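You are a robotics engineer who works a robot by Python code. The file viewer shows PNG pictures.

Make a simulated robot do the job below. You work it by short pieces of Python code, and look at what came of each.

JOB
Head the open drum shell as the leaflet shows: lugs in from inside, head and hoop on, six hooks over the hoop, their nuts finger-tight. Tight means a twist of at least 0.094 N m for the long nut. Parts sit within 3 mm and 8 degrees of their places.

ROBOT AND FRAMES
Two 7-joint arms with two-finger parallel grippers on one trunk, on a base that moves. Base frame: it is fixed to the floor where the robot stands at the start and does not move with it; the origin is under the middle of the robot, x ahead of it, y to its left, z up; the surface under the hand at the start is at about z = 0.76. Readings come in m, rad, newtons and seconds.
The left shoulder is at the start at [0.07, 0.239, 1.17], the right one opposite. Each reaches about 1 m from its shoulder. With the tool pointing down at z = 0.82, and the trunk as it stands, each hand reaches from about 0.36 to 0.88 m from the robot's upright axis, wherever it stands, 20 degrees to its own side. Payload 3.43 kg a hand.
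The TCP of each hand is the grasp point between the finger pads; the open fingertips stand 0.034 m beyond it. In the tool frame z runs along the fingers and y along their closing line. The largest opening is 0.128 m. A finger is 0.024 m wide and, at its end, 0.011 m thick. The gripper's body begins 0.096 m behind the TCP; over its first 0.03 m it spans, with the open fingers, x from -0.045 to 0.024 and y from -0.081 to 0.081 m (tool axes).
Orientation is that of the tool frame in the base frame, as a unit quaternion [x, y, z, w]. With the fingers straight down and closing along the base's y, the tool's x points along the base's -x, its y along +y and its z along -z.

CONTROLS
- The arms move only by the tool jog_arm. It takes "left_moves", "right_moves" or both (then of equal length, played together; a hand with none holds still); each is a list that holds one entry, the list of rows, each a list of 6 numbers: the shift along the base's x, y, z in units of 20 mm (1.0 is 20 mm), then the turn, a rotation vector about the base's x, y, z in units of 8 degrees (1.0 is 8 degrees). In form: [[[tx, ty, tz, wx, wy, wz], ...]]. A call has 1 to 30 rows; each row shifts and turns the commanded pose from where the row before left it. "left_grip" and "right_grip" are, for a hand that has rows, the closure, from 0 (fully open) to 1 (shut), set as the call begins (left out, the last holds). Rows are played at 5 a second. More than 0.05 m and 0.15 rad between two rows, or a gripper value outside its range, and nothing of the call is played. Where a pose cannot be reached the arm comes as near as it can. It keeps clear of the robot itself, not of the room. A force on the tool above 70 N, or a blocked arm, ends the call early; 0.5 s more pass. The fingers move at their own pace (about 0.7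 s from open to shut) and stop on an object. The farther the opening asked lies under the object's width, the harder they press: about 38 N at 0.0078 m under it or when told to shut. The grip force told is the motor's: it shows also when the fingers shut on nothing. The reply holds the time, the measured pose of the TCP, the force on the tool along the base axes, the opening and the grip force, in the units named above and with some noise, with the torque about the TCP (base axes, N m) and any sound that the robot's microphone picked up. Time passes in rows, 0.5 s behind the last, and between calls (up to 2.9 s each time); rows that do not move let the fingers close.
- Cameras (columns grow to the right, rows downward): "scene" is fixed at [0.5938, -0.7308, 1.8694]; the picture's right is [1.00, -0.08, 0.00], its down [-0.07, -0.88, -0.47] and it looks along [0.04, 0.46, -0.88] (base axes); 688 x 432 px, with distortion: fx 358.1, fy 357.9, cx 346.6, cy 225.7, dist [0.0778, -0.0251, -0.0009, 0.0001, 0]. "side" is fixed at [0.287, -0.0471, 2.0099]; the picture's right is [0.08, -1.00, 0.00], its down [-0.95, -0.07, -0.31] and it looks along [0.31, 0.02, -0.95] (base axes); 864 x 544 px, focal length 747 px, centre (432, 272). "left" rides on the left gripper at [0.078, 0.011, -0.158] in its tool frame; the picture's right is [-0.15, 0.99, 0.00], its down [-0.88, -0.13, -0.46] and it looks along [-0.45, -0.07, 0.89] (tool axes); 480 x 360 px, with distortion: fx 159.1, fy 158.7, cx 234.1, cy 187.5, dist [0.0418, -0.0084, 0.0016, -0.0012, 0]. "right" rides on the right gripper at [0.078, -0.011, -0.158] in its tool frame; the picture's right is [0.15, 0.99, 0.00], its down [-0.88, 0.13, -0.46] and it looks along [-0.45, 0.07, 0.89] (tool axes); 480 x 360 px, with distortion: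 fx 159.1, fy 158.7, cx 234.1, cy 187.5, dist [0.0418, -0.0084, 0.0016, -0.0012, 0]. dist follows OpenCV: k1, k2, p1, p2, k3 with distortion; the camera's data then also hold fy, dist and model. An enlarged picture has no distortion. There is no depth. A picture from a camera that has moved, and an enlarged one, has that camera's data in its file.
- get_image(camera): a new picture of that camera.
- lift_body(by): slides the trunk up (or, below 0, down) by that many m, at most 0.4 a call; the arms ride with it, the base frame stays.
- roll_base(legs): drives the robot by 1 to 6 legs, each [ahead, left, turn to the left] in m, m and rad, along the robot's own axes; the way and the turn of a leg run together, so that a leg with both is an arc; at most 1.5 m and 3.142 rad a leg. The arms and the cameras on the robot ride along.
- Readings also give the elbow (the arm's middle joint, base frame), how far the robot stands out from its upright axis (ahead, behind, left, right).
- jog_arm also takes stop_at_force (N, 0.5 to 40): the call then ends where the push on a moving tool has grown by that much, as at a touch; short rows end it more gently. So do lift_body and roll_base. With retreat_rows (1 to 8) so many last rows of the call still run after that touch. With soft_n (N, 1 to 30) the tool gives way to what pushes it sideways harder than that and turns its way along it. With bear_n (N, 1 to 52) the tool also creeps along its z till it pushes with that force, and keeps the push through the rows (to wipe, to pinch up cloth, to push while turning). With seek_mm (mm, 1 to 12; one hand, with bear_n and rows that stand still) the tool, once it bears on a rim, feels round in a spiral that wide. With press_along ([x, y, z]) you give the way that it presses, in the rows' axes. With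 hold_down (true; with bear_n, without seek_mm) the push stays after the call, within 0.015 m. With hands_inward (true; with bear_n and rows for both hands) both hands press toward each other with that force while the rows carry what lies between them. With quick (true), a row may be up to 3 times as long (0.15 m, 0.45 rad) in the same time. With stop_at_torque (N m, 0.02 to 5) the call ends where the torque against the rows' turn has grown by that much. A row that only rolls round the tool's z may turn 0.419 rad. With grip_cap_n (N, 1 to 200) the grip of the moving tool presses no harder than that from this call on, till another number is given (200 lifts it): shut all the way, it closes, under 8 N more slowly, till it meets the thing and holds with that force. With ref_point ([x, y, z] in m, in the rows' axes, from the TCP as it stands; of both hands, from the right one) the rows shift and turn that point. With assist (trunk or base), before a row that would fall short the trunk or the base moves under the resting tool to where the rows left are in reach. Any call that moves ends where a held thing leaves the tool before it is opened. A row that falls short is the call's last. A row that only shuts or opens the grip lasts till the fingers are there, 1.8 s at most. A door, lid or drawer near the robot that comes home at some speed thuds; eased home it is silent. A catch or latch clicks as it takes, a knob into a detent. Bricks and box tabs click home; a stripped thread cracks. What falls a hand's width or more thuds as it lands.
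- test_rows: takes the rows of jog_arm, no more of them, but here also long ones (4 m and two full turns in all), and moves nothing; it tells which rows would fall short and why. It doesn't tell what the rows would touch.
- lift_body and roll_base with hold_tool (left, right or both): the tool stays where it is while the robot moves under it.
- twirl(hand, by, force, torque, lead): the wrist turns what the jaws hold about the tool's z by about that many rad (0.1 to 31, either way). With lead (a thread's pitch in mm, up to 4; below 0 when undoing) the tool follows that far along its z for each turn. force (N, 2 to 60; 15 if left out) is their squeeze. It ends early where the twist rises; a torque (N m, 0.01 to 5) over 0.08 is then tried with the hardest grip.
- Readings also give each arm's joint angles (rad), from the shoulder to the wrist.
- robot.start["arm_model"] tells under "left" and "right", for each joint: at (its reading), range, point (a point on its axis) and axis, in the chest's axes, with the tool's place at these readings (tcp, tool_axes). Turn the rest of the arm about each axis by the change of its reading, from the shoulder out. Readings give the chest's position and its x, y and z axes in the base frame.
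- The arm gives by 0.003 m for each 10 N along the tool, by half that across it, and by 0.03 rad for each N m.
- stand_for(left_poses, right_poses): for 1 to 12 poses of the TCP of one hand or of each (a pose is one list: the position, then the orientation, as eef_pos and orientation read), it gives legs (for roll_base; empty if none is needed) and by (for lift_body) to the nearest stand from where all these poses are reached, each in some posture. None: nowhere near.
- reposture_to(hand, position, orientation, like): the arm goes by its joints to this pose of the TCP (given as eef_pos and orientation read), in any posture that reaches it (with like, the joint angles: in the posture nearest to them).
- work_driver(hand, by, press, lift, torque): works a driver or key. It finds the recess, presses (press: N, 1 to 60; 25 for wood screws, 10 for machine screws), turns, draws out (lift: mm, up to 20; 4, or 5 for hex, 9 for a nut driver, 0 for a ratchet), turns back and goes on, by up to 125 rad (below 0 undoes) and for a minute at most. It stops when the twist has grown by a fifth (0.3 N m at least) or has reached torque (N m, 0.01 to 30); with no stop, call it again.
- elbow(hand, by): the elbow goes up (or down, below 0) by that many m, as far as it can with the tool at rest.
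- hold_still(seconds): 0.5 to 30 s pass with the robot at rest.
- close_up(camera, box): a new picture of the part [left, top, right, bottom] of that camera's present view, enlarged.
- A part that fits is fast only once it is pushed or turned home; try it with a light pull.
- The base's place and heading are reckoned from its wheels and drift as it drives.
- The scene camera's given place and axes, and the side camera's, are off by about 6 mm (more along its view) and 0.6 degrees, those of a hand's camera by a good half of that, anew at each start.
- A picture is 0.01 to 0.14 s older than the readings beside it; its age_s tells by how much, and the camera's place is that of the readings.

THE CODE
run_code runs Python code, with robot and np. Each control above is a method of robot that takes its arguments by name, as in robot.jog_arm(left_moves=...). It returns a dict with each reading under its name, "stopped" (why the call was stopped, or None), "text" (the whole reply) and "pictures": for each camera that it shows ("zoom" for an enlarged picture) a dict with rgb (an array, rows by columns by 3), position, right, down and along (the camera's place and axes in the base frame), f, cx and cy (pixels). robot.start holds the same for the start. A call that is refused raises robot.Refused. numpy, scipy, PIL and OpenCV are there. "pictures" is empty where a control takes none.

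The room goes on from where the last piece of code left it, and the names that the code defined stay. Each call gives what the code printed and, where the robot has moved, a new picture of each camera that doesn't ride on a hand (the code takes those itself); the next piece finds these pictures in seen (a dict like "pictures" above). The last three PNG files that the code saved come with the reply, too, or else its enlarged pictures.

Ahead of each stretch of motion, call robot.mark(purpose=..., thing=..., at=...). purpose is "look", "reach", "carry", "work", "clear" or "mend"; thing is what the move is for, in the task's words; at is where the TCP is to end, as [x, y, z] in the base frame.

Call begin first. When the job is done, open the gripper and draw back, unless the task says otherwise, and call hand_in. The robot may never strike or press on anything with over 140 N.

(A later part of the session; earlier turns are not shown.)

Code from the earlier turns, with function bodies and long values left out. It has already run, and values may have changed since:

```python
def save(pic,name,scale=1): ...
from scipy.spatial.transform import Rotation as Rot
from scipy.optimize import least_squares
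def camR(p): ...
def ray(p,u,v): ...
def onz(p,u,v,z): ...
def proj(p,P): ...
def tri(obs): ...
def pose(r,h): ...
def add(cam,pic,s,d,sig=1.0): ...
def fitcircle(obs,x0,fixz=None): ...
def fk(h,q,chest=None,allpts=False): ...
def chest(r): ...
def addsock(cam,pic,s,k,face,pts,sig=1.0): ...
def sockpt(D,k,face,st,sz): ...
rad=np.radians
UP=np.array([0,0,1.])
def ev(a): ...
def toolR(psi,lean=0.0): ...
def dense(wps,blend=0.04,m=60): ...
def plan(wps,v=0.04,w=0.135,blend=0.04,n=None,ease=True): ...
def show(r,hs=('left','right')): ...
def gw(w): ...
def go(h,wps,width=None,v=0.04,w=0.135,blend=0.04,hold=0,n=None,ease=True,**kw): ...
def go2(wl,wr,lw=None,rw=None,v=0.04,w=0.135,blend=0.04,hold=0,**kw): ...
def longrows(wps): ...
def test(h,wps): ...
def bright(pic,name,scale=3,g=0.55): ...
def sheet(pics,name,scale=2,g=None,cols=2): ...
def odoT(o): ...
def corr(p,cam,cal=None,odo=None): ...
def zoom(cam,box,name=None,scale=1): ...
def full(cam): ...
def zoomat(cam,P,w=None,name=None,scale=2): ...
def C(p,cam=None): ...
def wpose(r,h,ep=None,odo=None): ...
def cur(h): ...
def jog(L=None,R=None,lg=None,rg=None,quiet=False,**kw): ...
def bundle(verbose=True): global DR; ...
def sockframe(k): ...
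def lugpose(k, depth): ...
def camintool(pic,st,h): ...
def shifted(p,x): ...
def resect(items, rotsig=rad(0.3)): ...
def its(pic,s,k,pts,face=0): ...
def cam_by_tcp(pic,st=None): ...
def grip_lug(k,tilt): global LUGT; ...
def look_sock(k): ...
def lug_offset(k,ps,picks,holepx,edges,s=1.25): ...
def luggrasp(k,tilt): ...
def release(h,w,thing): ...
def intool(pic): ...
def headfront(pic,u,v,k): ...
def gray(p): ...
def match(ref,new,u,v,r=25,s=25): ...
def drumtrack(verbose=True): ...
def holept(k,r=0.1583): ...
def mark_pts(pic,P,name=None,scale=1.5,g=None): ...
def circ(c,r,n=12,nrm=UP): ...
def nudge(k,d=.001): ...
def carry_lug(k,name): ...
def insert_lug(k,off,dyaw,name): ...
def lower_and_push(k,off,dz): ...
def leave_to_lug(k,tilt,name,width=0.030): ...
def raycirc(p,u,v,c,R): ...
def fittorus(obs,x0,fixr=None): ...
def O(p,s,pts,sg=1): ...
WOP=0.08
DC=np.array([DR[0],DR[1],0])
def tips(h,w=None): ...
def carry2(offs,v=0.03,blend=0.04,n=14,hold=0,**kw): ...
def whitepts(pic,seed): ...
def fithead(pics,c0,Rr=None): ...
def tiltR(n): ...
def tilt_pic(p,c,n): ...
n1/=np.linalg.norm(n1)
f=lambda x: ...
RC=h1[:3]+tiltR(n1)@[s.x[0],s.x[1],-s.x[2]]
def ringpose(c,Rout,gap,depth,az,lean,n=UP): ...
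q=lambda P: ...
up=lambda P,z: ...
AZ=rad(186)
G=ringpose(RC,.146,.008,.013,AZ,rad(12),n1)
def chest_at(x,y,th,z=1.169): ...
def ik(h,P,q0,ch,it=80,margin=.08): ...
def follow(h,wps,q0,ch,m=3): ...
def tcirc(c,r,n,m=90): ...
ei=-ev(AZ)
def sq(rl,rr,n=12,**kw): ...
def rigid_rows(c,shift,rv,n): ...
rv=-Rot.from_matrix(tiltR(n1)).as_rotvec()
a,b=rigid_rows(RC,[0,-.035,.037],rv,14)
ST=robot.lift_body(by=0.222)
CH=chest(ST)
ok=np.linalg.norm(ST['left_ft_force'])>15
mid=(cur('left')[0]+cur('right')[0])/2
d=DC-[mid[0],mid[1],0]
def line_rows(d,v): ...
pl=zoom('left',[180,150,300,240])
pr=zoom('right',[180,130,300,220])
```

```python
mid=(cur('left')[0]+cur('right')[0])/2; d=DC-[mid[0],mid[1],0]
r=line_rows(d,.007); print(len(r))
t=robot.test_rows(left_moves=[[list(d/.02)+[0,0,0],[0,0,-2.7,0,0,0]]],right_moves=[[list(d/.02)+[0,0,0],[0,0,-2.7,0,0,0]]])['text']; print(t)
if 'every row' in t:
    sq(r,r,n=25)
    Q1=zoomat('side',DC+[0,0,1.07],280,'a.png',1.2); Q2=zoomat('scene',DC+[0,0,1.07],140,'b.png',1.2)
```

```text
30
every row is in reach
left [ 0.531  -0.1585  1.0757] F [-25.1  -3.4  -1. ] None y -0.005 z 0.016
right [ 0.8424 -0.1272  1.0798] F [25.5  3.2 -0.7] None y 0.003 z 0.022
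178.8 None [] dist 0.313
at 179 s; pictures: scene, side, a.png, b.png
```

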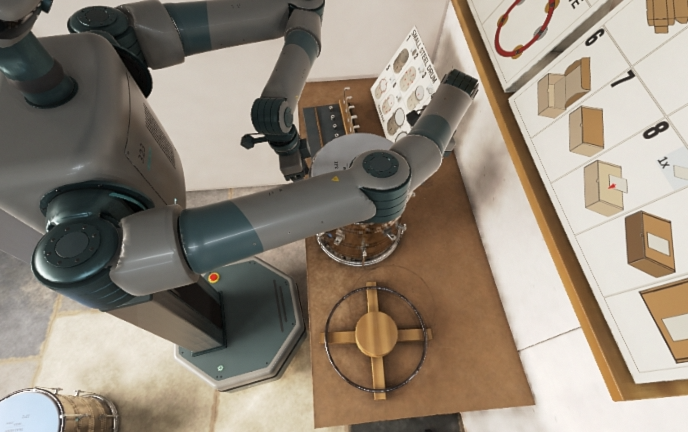

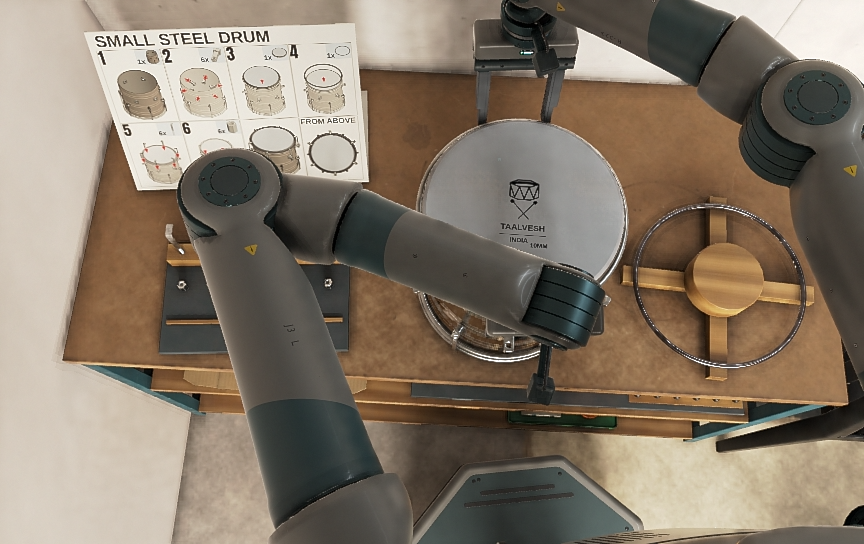

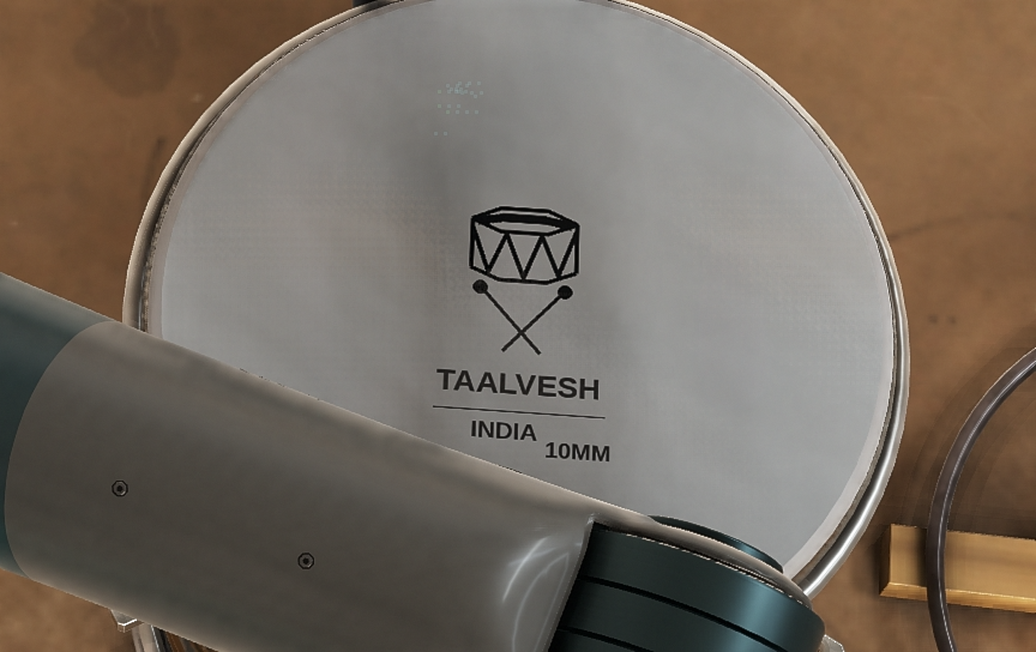

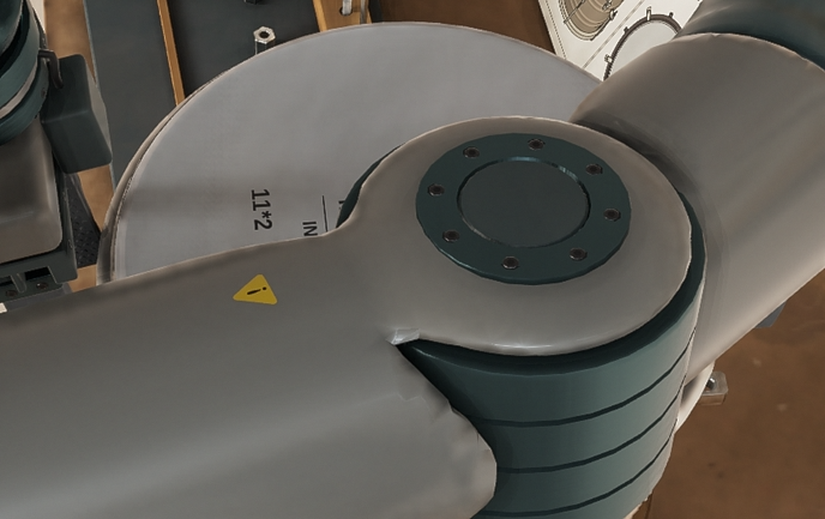

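```python
P,e=tri([(C(Q1),433/1.2,406/1.2),(C(Q2),324/1.2,196/1.2)]); print(P,e)
z=P[2]; b0=onz(C(Q1),480/1.2,287/1.2,z); b1=onz(C(Q1),565/1.2,292/1.2,z); u=np.cross(b0-b1,UP); u/=np.linalg.norm(u); print(b0,b1,(b0+b1)/2-u*.0096,np.degrees(np.arctan2(u[1],u[0])))
ob=O(Q1,1.2,[(123,315),(908,345),(810,594),(225,72),(800,115)])+O(Q2,1.2,[(97,270),(165,113)])
f=lambda x:[raycirc(p,u,v,np.r_[x,z-.0155],.141)-.005 for p,u,v,s in ob]
s=least_squares(f,DC[:2],x_scale=1e-3,diff_step=1e-4); print(s.x,(s.fun*1000).round(1),DC)
pl=zoom('left',[150,110,330,245]);pr=zoom('right',[150,110,330,245])
P=np.r_[circ(np.r_[s.x,z-.0155],.141,90),circ(np.r_[s.x,z],.1321,90)]
sheet([mark_pts(pl,np.r_[P,circ(holept(3),.005),circ(DC+[0,0,1.0245],.1333,90)],scale=1.6),mark_pts(pr,P,scale=1.6)],'a.png',1)
```

```text
[ 0.6474 -0.1134  1.0815] [0.0004, 0.0004]
[ 0.6955 -0.1281  1.0815] [ 0.696  -0.1591  1.0815] [ 0.6862 -0.1437  1.0815] 0.8679564001389021
[ 0.6863 -0.1412] [-3.   0.6 -0.4  2.1 -3.1  0.1 -0.4] [ 0.686  -0.1438  0.    ]
at 179 s; pictures: a.png
```

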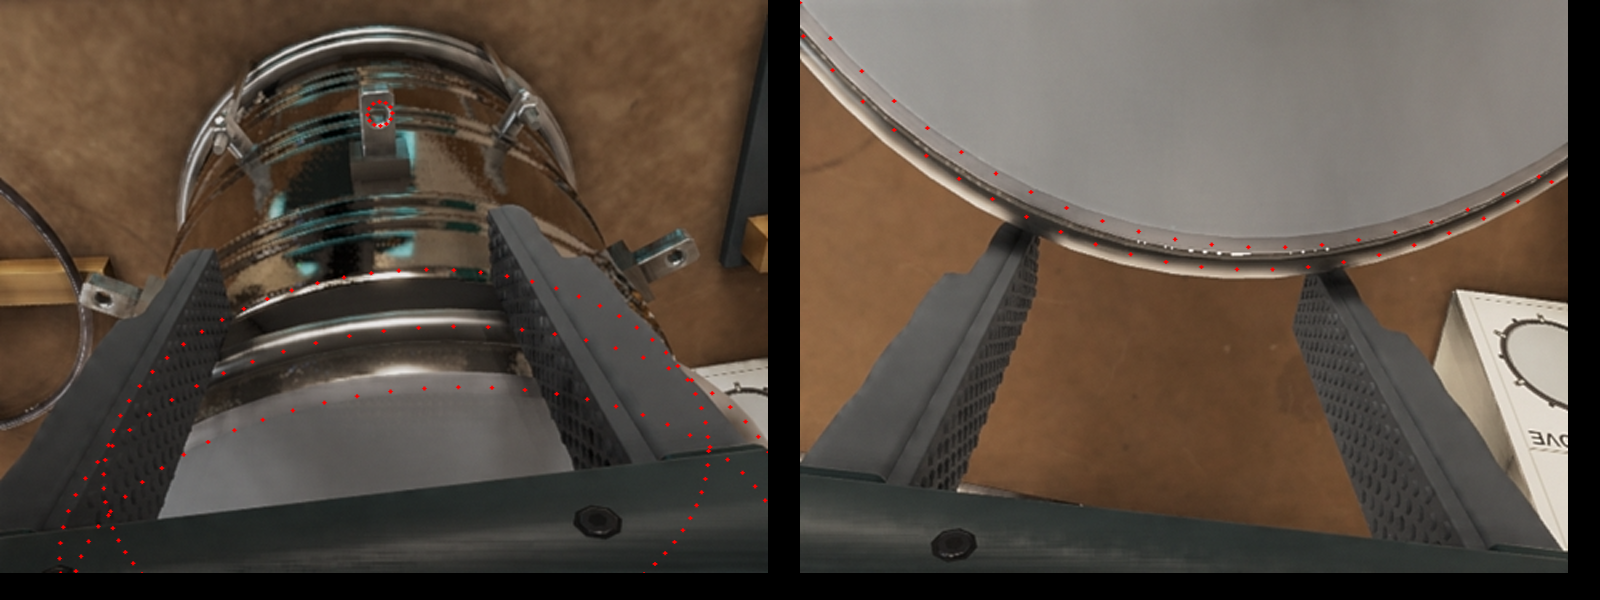

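```python
def lift(by,**kw):
    global ST,CH
    ST=robot.lift_body(by=by,**kw); CH=chest(ST)
    print('L',cur('left')[0],ST['left_ft_force'],ST['left_ft_torque'],'R',cur('right')[0],ST['right_ft_force'],ST['right_ft_torque'],'sum',np.add(ST['left_ft_force'],ST['right_ft_force']),ST['stopped'])
robot.mark(purpose='carry',thing='head',at=[0.531,-0.159,1.024])
lift(-0.044,stop_at_force=4)
Q1=zoomat('side',DC+[0,0,1.03],280); Q2=zoomat('scene',DC+[0,0,1.03],140)
P=np.r_[circ(DC+[0,0,1.0325],.1321,60),circ(DC+[0,0,1.017],.146,60)]
mark_pts(Q1,P,'a.png',1.2); mark_pts(zoom('left',[150,110,330,245]),P,'b.png',1.5)
```

```text
L [ 0.5304 -0.1585  1.0317] [-23.7, -2.7, -0.4] [-0.06, 0.44, -0.1] R [ 0.8417 -0.1264  1.0375] [23.8, 3.3, -0.5] [0.12, -0.49, -0.11] sum [ 0.1  0.6 -0.9] None
at 182 s; pictures: scene, side, a.png, b.png
```

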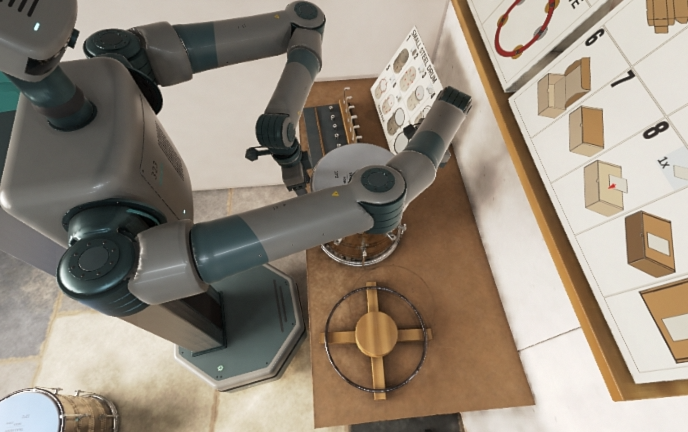

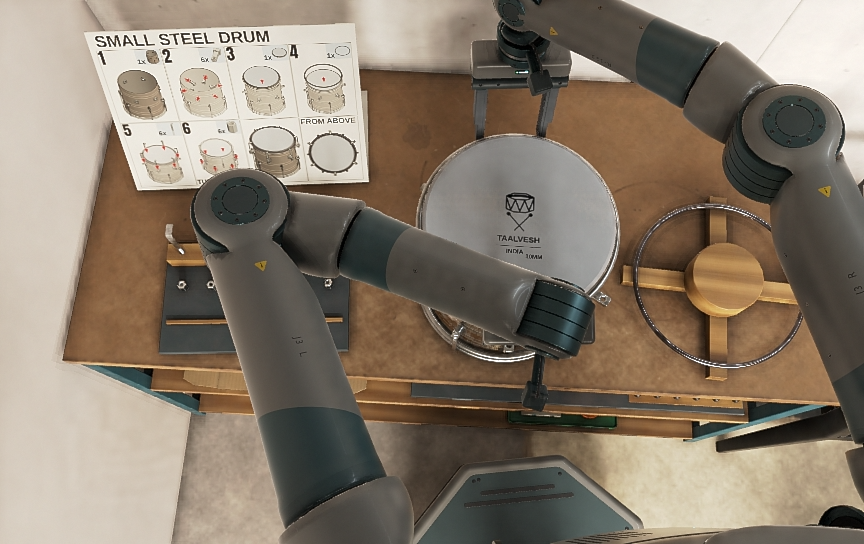

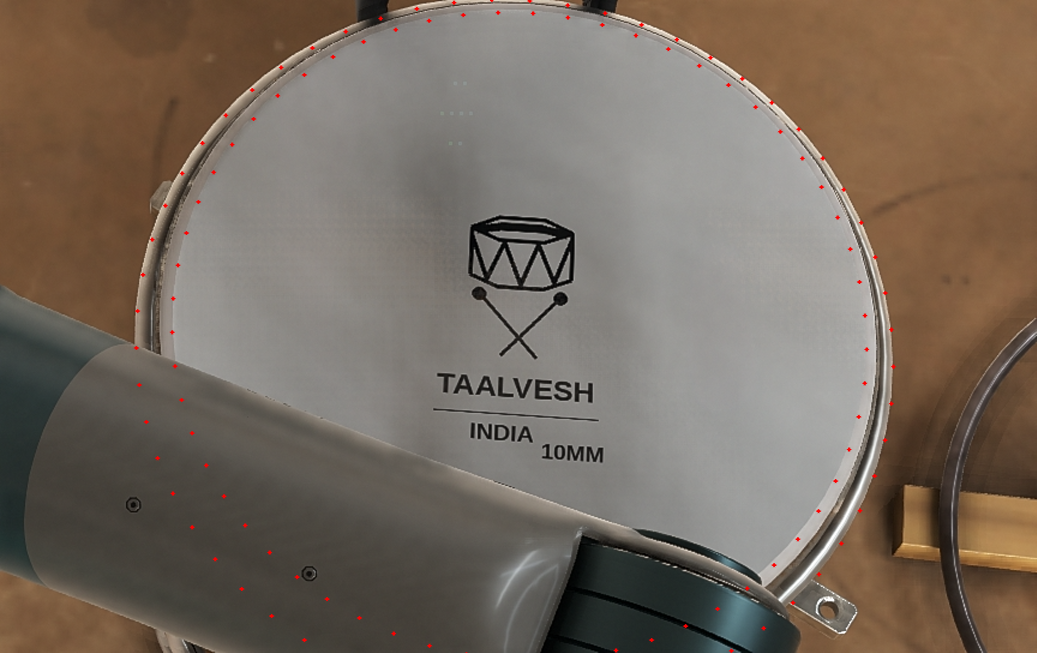

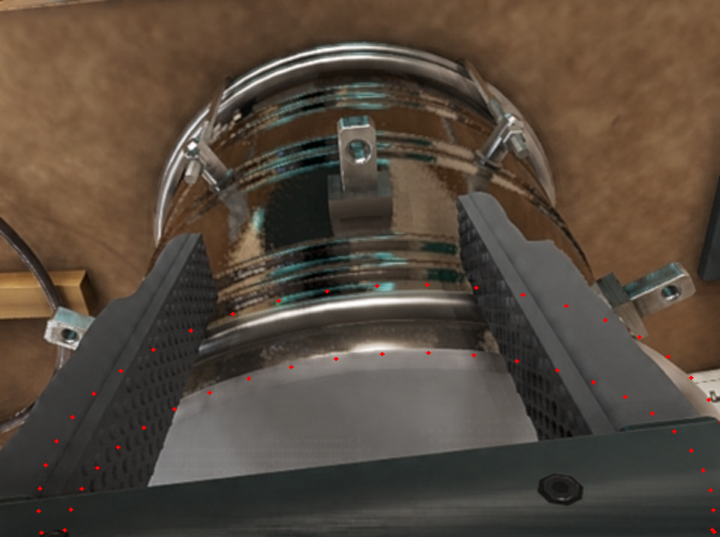

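```python
lift(-0.02,stop_at_force=3)
ST=robot.hold_still(seconds=0.5); print(ST['left_mean force'],ST['right_mean force'],ST['left_ft_torque'],ST['right_ft_torque'])
Q1=zoomat('side',DC+[0,0,1.03],300)
P=np.r_[circ(DC+[0,0,1.0265],.1321,60),circ(DC+[0,0,1.011],.146,60)]
mark_pts(Q1,P,'a.png',1.2)
```

```text
L [ 0.5309 -0.1586  1.0235] [-1.6, 0.2, -1.2] [-0.01, 0.06, 0.03] R [ 0.8431 -0.1258  1.0281] [2.7, -0.2, -1.0] [0.03, -0.04, -0.02] sum [ 1.1  0.  -2.2] the force on the tool changed by as much as was asked; the commanded pose is now the measured one
[-1.79, -0.52, -0.22] [2.0, 0.26, -0.41] [0.01, 0.04, 0.0] [0.02, -0.03, -0.01]
at 184 s; pictures: scene, side, a.png
```

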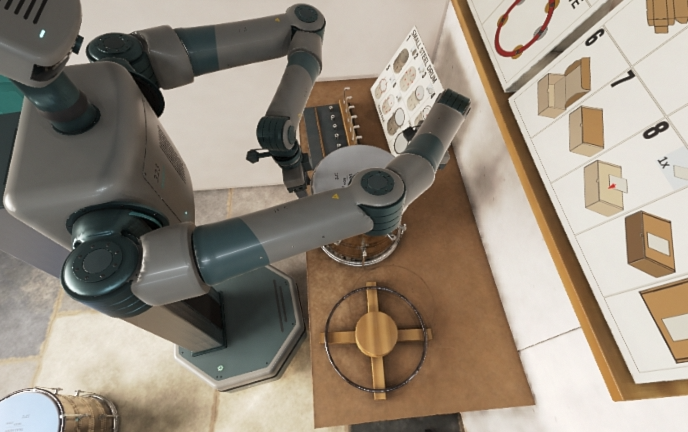

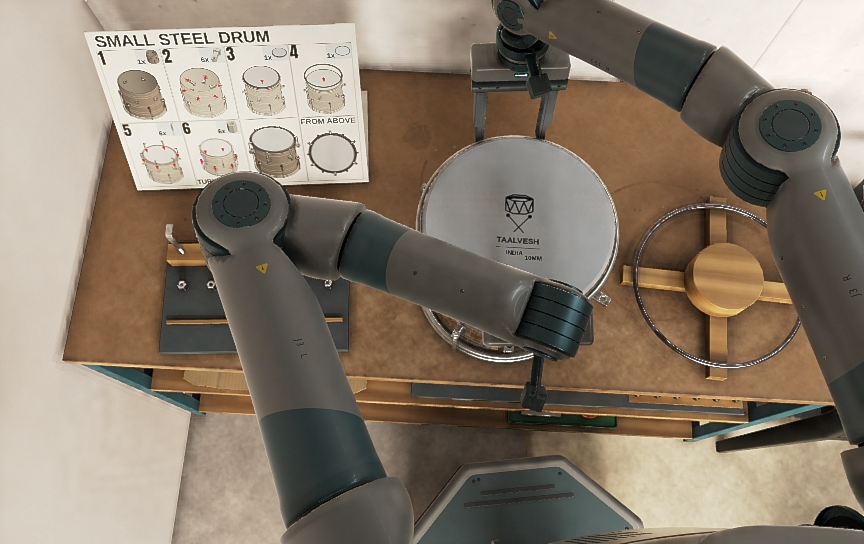

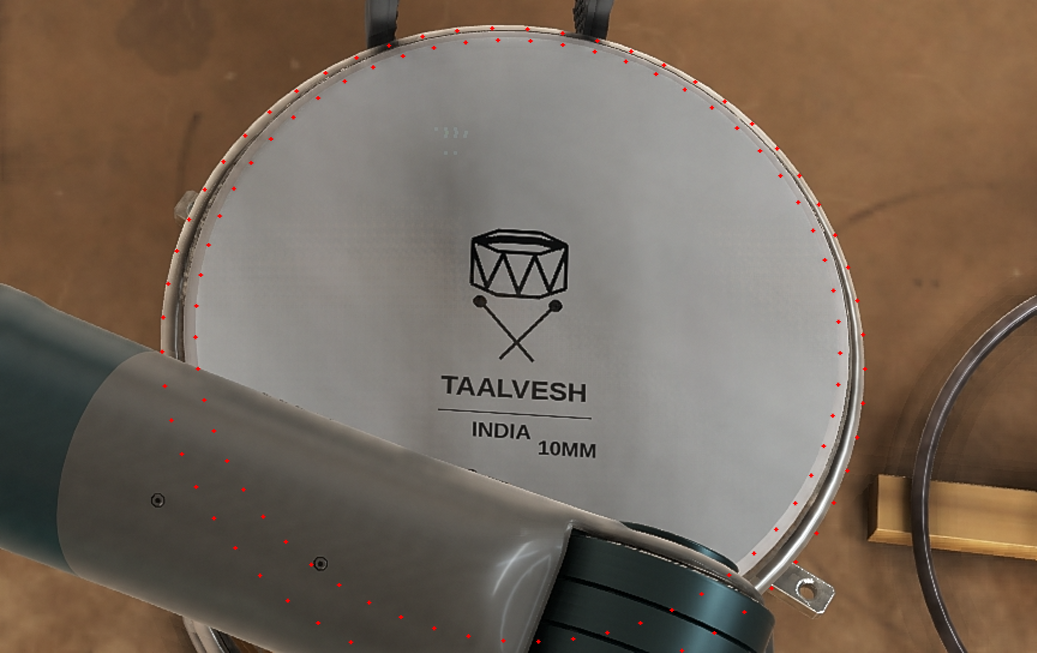

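```python
eo=ev(AZ); pL,RL=cur('left'); pR,RR=cur('right')
AZ2=rad(135); HP=np.array([.702,-.5169,.782])
def ringpose(c,Rc,r,gap,depth,az,lean,n=UP):
    out={}; A=tiltR(n)
    for h,a in(('left',az),('right',az-np.pi)):
        e=ev(a); R=toolR(az-np.pi,lean if h=='left' else -lean)
        cp=e*(np.sqrt((Rc+r*np.cos(lean))**2-(WOP/2)**2)+gap)-UP*r*np.sin(lean)
        sx=-1 if h=='left' else 1
        out[h]=(np.array(c)+A@(cp-R@[sx*.012,0,.034-depth]),A@R)
    return out
G=ringpose(HP,.1448,.0043,.008,.012,AZ2,rad(9)); print({h:G[h][0] for h in G})
H0=0.265
WL=[(pL+eo*.018+[0,0,.005],RL,.01),(pL+eo*.025+[0,-.01,.06],RL,.03),(np.array([.53,-.32,1.085]),toolR(rad(-25),rad(10)),.06),up(G['left'],H0)]
WR=[(pR-eo*.018+[0,0,.005],RR,.01),(pR-eo*.025+[0,-.01,.06],RR,.03),(np.array([.86,-.36,1.085]),toolR(rad(-15),rad(-10)),.08),up(G['right'],H0)]
t=robot.test_rows(left_moves=[longrows([cur('left')]+WL)],right_moves=[longrows([cur('right')]+WR)])['text']; print(t)
if 'every row' in t:
    robot.mark(purpose='clear',thing='head',at=WL[-1][0].tolist())
    go2(WL,WR,v=.035)
    Q1=zoomat('side',DC+[0,0,1.03],300); Q2=zoomat('scene',DC+[0,0,1.0],150)
    mark_pts(Q1,P,'a.png',1.2); mark_pts(Q2,P,'b.png',1.5)
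```

```text
{'left': array([ 0.584 , -0.3989,  0.8012]), 'right': array([ 0.82  , -0.6349,  0.8012])}
every row is in reach
left [ 0.5865 -0.4002  1.0668] F [-0.4, 0.0, 0.2] T [0.0, -0.02, -0.02] w 0.0795 0.1 q [ 1.5  -0.1  -1.61  1.89  1.35 -1.49  1.05]
right [ 0.8204 -0.637   1.0664] F [1.3, 0.1, 0.3] T [-0.01, -0.04, 0.01] w 0.0799 0.1 q [ 1.6   1.09 -1.71  1.53 -1.4   1.48 -1.77]
t 188.5 stop None ["left joints allow a turn about the tool's z of: [4.014, -2.094]", "right joints allow a turn about the tool's z of: [4.712, -1.222]"]
at 189 s; pictures: scene, side, a.png, b.png
```

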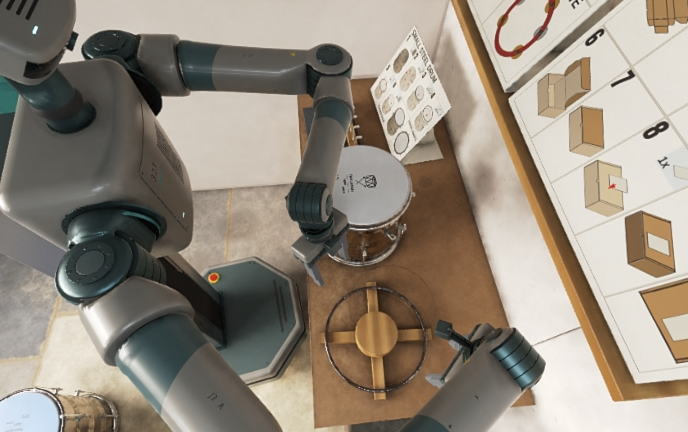

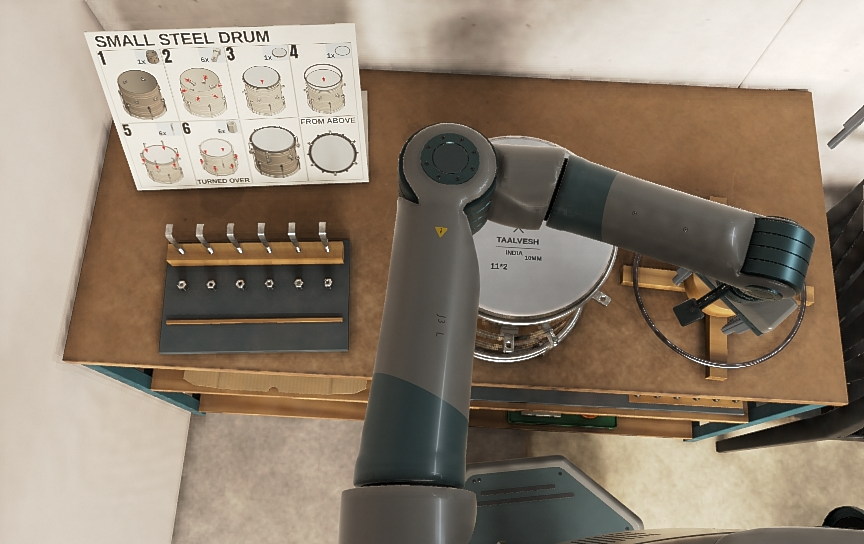

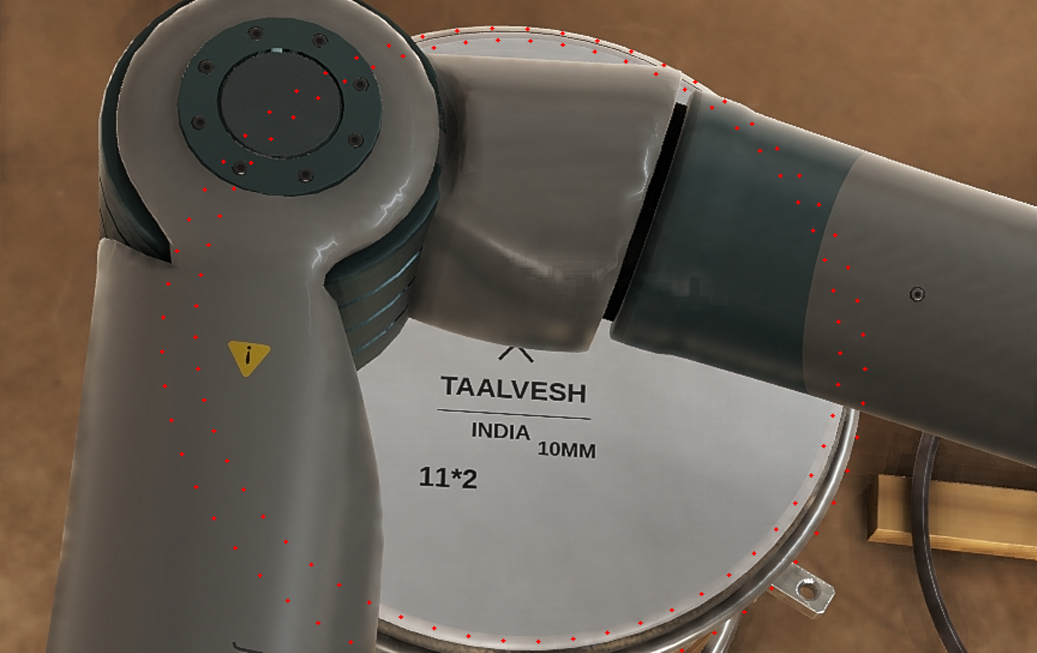

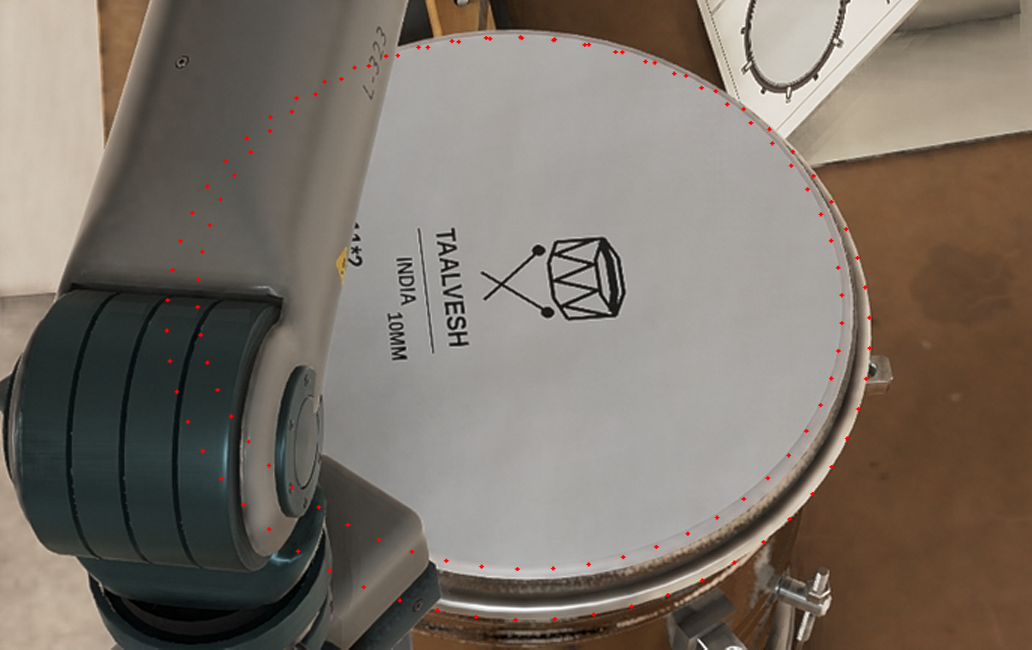

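```python
for a,b in(((438,409),(419,228)),((591,419),(433,353)),((500,358),(482,272)),((533,361),(484,299))): print(tri([(C(Q1),a[0]/1.2,a[1]/1.2),(C(Q2),b[0]/1.5,b[1]/1.5)]))
b0=onz(C(Q2),538/1.5,251/1.5,1.0265); b1=onz(C(Q2),548/1.5,313/1.5,1.0265); u=np.cross(b0-b1,UP); u/=np.linalg.norm(u); print((b0+b1)/2-u*.0096)
print(ST['left_elbow'],ST['trunk travel left (down, up)'])
robot.mark(purpose='reach',thing='hoop',at=G['left'][0].tolist())
lift(-0.23)
print(ST['left_elbow'])
pl=zoom('left',[180,150,300,240]);pr=zoom('right',[180,130,300,220]); P=circ(HP,.1448,90)
sheet([mark_pts(pl,np.r_[P,tips('left')],scale=1.3),mark_pts(pr,np.r_[P,tips('right')],scale=1.3)],'a.png',1)
for h in('left','right'): print(cur(h)[0]-G[h][0])
```

```text
(array([ 0.6473, -0.113 ,  1.0297]), [0.0004, 0.0004])
(array([ 0.648 , -0.1749,  1.0292]), [0.0004, 0.0004])
(array([ 0.6713, -0.137 ,  1.0296]), [0.0004, 0.0004])
(array([ 0.671 , -0.1505,  1.0297]), [0.0005, 0.0005])
[ 0.6862 -0.1421  1.0265]
[0.6058, -0.0401, 1.3056] [-0.811, 0.129]
L [ 0.5866 -0.401   0.8391] [0.4, -0.7, -0.4] [0.01, 0.02, -0.01] R [ 0.8185 -0.6373  0.8361] [0.0, 0.0, 0.3] [-0.02, 0.01, -0.02] sum [ 0.4 -0.7 -0.1] None
[0.6065, -0.0359, 1.0788]
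[ 0.0026 -0.0021  0.0379]
[-0.0014 -0.0024  0.0349]
at 192 s; hardest press of base, trunk or arm so far: 43 N; pictures: scene, side, a.png
```

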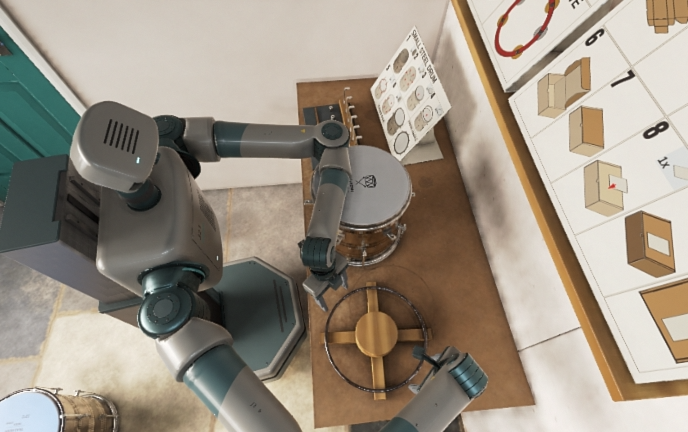

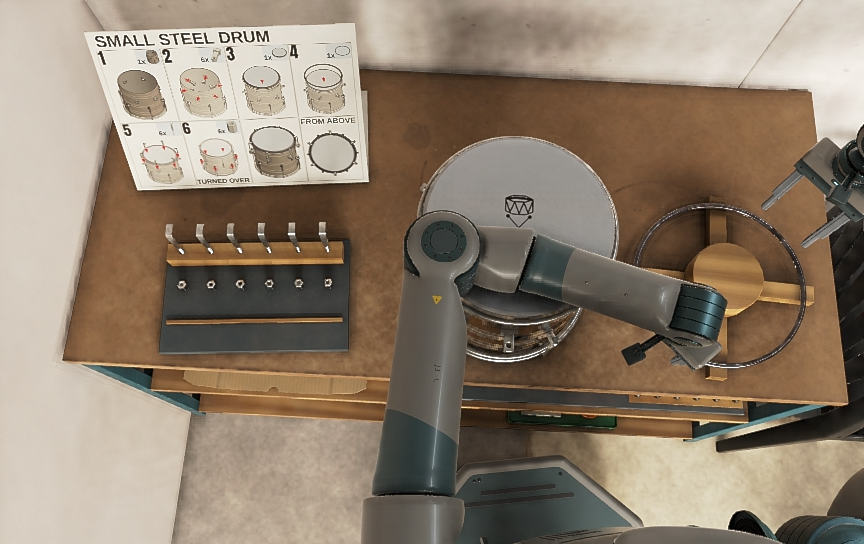

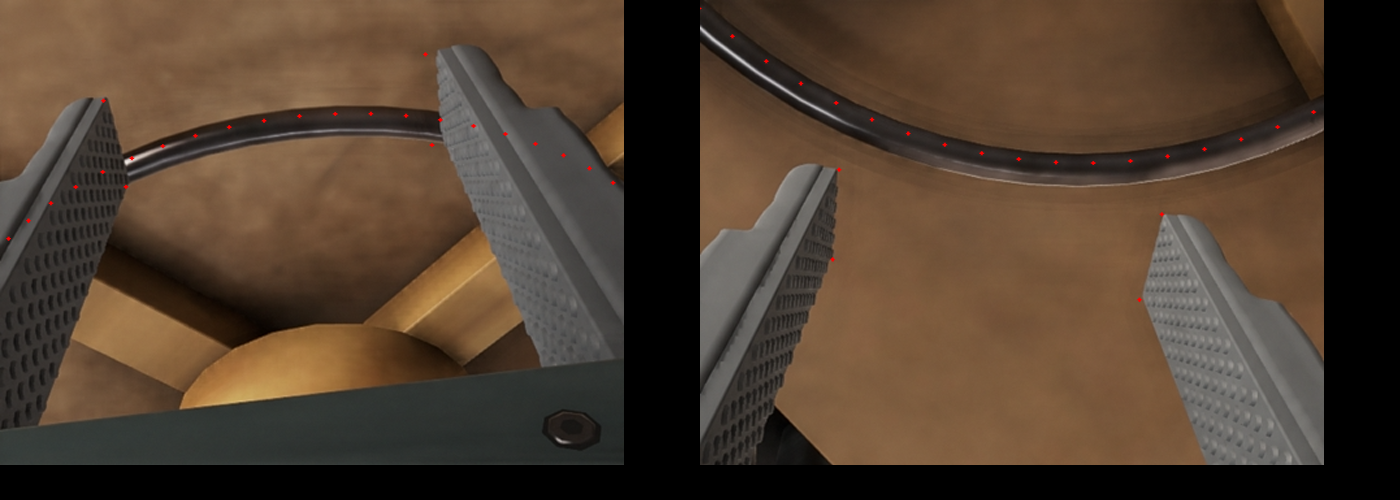

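```python
robot.mark(purpose='mend',thing='drum shell',at=cur('left')[0].tolist())
ST=robot.elbow(hand='left',by=0.15); CH=chest(ST); show(ST,['left']); print(ST['left_elbow'])
Q1=zoomat('side',DC+[0,0,1.03],300); Q2=zoomat('scene',DC+[0,0,1.0],150)
P=np.r_[circ(DC+[0,0,1.0295],.1321,60),circ(holept(3),.005),circ(holept(4),.005),circ(holept(5),.005),circ(holept(0),.005)]
mark_pts(Q1,P,'a.png',1.2); mark_pts(Q2,P,'b.png',1.5); drumtrack()
```

```text
left [ 0.5875 -0.3991  0.837 ] F [0.5, 0.3, 0.6] T [-0.01, -0.01, -0.04] w 0.0795 0.1 q [ 1.86 -0.18 -1.92  1.89  1.57 -1.03  1.1 ]
t 193.4 stop None ['the left forearm leant on something, up to 49 N', 'hardest press of base, trunk or arm so far: 43 N']
[0.5934, -0.0681, 1.2166]
[ 0.83 -1.04  0.82] [-26.31  40.     0.49] [ 0.82 -0.51  0.87] [1.2  0.16 0.93] drum moved mm [0.6293 0.2082] deg -0.13230997231932307 res 0.041364169878573775
at 193 s; hardest press of base, trunk or arm so far: 43 N; pictures: scene, side, a.png, b.png
```

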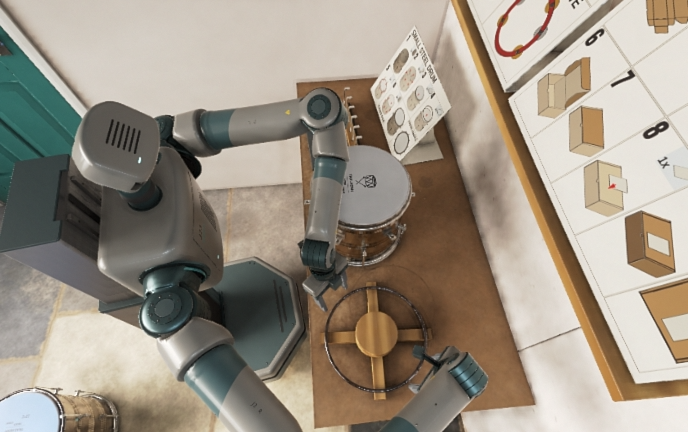

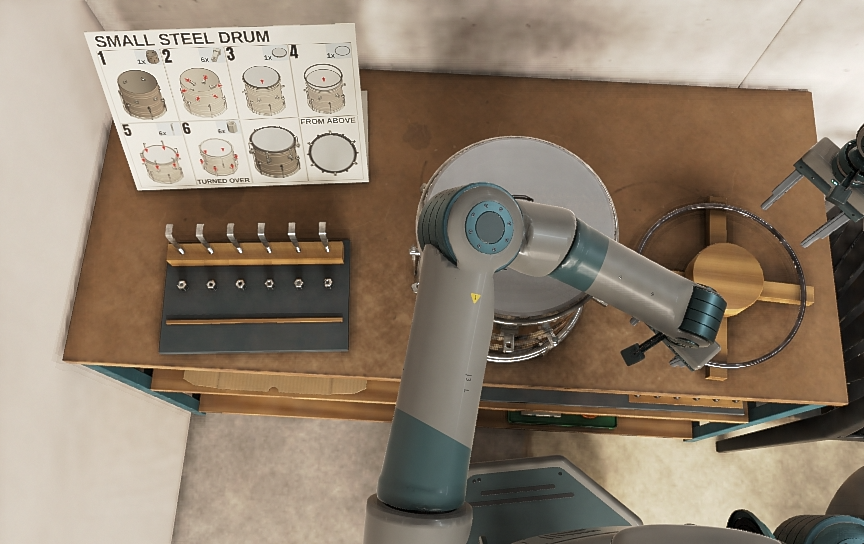

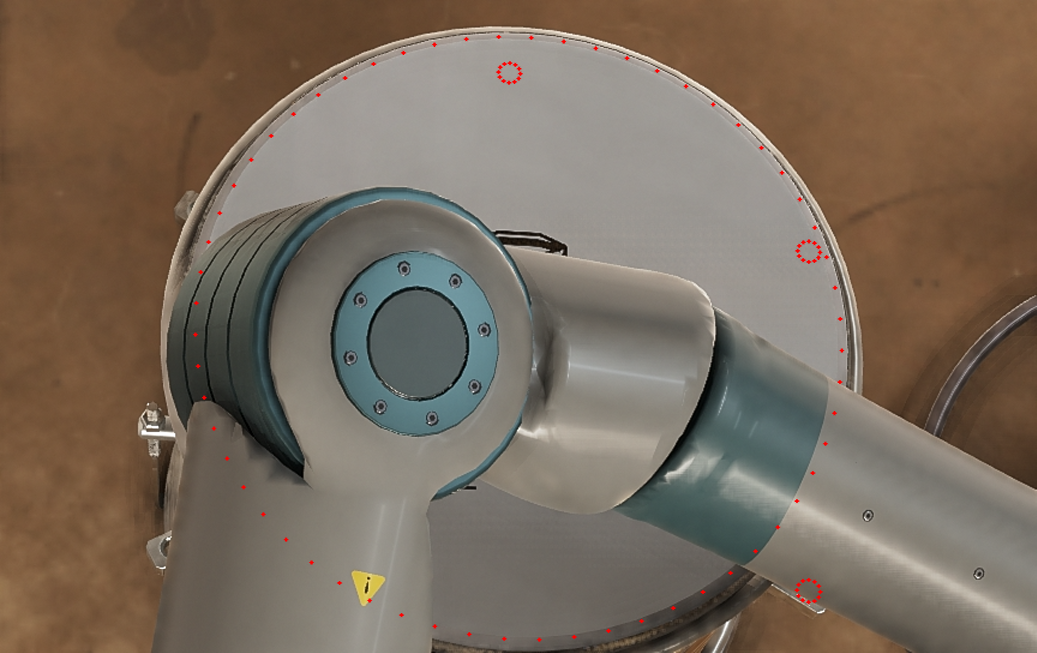

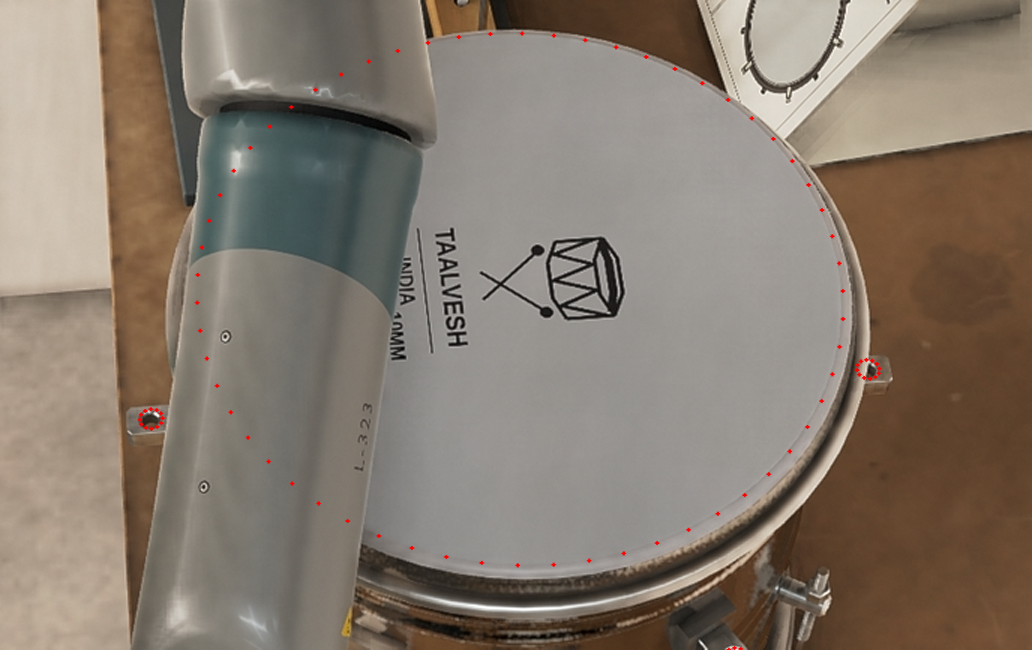

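```python
ei=-ev(AZ2)
robot.mark(purpose='reach',thing='hoop',at=G['left'][0].tolist())
go2([(G['left'][0]+ei*.003+UP*.012,G['left'][1]),(G['left'][0]+ei*.005,G['left'][1])],[(G['right'][0]+UP*.012,G['right'][1]),(G['right'][0]-ei*.002,G['right'][1])],v=0.008,blend=.005,stop_at_force=5,quiet=True)
for h in('left','right'): print(cur(h)[0]-G[h][0],ST[h+'_ft_force'],ST['stopped'],ST[h+'_elbow'])
if not ST['stopped']: yy=sq(np.zeros((6,6)),np.zeros((6,6)),n=14); print(ST['left_elbow'],'leant' in ST['text'])
pl=zoom('left',[180,150,300,240]);pr=zoom('right',[180,130,300,220]); sheet([pl,pr],'a.png',1.2)
```

```text
[ 0.0024 -0.0046 -0.0011] [0.6, 0.7, 0.1] None [0.597, -0.0815, 1.1977]
[-0.0031  0.0022 -0.0005] [0.0, 0.5, -0.1] None [0.5491, -0.8221, 1.0987]
left [ 0.5912 -0.4076  0.801 ] F [-8.6 11.6  2.4] [-6.26, 7.52, 1.26] y 0.015 z 0.015
right [ 0.8137 -0.6301  0.7995] F [  7.  -10.5  -0.4] [6.01, -6.96, -0.21] y -0.027 z 0.019
197.5 None [] dist 0.3147
[0.5995, -0.0845, 1.1951] False
at 198 s; hardest press of base, trunk or arm so far: 43 N; pictures: scene, side, a.png
```

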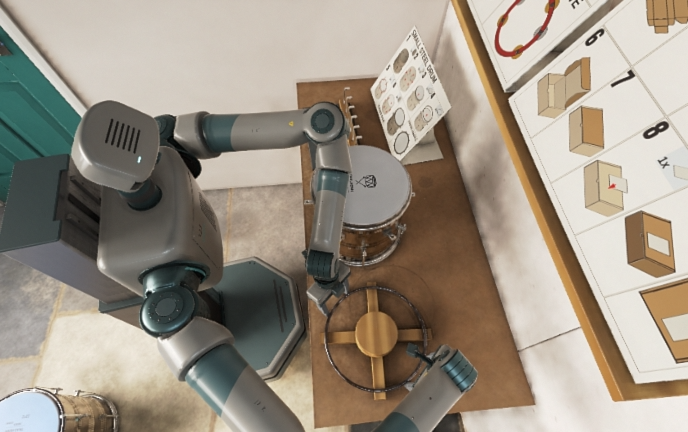

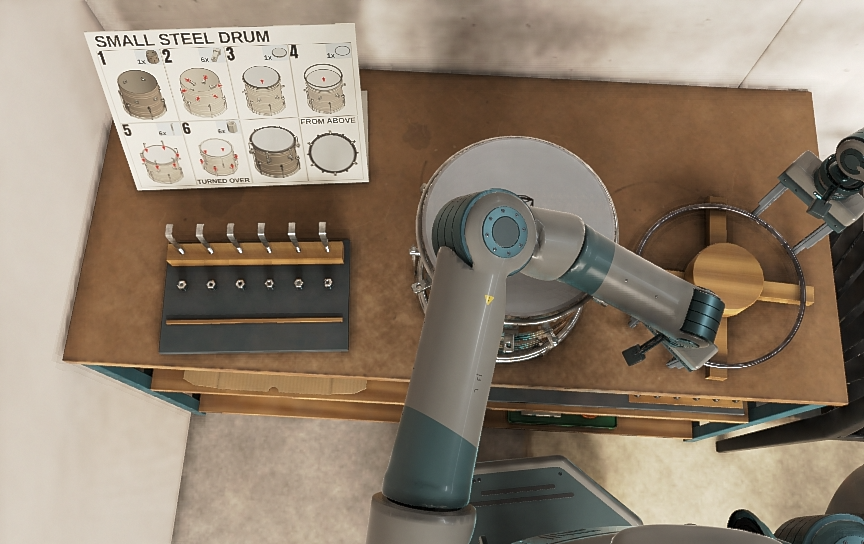

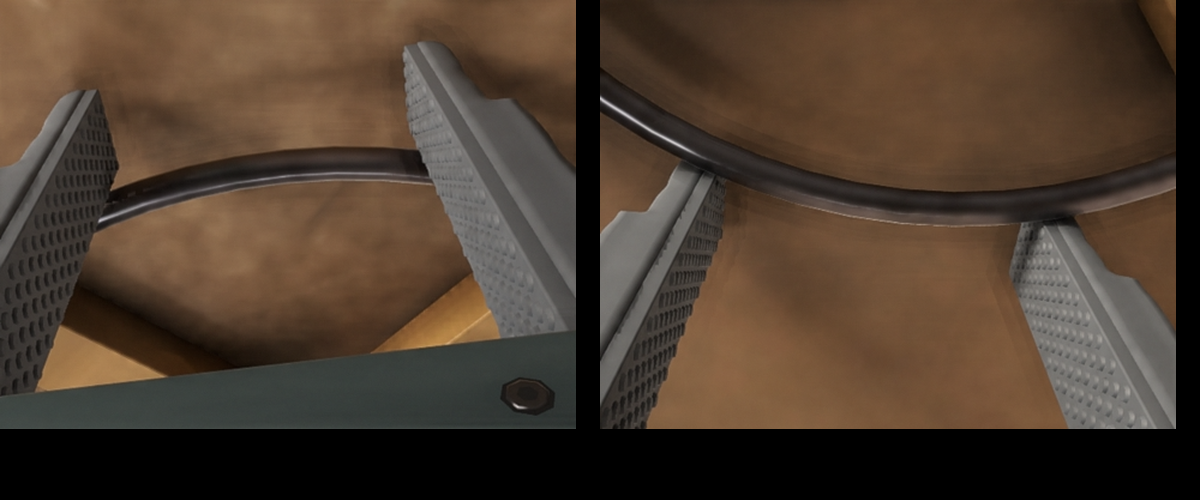

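```python
robot.mark(purpose='carry',thing='hoop',at=(cur('left')[0]+DC-[HP[0],HP[1],0]+[0,0,.24]).tolist())
sq([np.r_[0,0,0,UP*.4/8],[0]*6,[0]*6,[0]*6],[np.r_[0,0,0,UP*.8/8],[0]*6,[0]*6,[0]*6],n=22)
mid0=(cur('left')[0]+cur('right')[0])/2
lift(0.28)
mid=(cur('left')[0]+cur('right')[0])/2; d=DC-[mid[0],mid[1],0]; print(mid0,mid,d,ST['left_elbow'])
t=robot.test_rows(left_moves=[[list(d/.02)+[0,0,0]]],right_moves=[[list(d/.02)+[0,0,0]]])['text']; print(t)
if np.linalg.norm(ST['left_ft_force'])>14 and 'every row' in t:
    r=line_rows(d*.5,.007); print(len(r)); sq(r,r,n=22)
pl=zoom('left',[180,150,300,240]);pr=zoom('right',[180,130,300,220]); sheet([pl,pr],'a.png',1.0)
```

```text
left [ 0.5911 -0.408   0.801 ] F [-14.5  16.8   4.4] [-13.36, 16.35, 3.29] y -0.001 z 0.016
right [ 0.8137 -0.63    0.7996] F [ 15.3 -15.   -2. ] [14.39, -14.87, -1.39] y -0.008 z 0.019
198.5 None [] dist 0.3144
L [ 0.591  -0.4092  1.0769] [-15.0, 15.5, -1.2] [0.39, 0.21, 0.02] R [ 0.8148 -0.6295  1.0796] [15.3, -15.8, -0.9] [-0.33, -0.23, 0.22] sum [ 0.3 -0.3 -2.1] None
[ 0.7024 -0.519   0.8003] [ 0.7029 -0.5193  1.0782] [-0.0169  0.3755  0.    ] [0.599, -0.0894, 1.4689]
every row is in reach
30
left [ 0.583  -0.2199  1.0774] F [-14.9  16.3  -1.6] None y 0.0 z 0.017
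right [ 0.8073 -0.4424  1.0795] F [ 13.2 -15.8  -1.7] None y -0.014 z 0.018
209.0 None [] dist 0.3159
at 209 s; hardest press of base, trunk or arm so far: 43 N; pictures: scene, side, a.png
```

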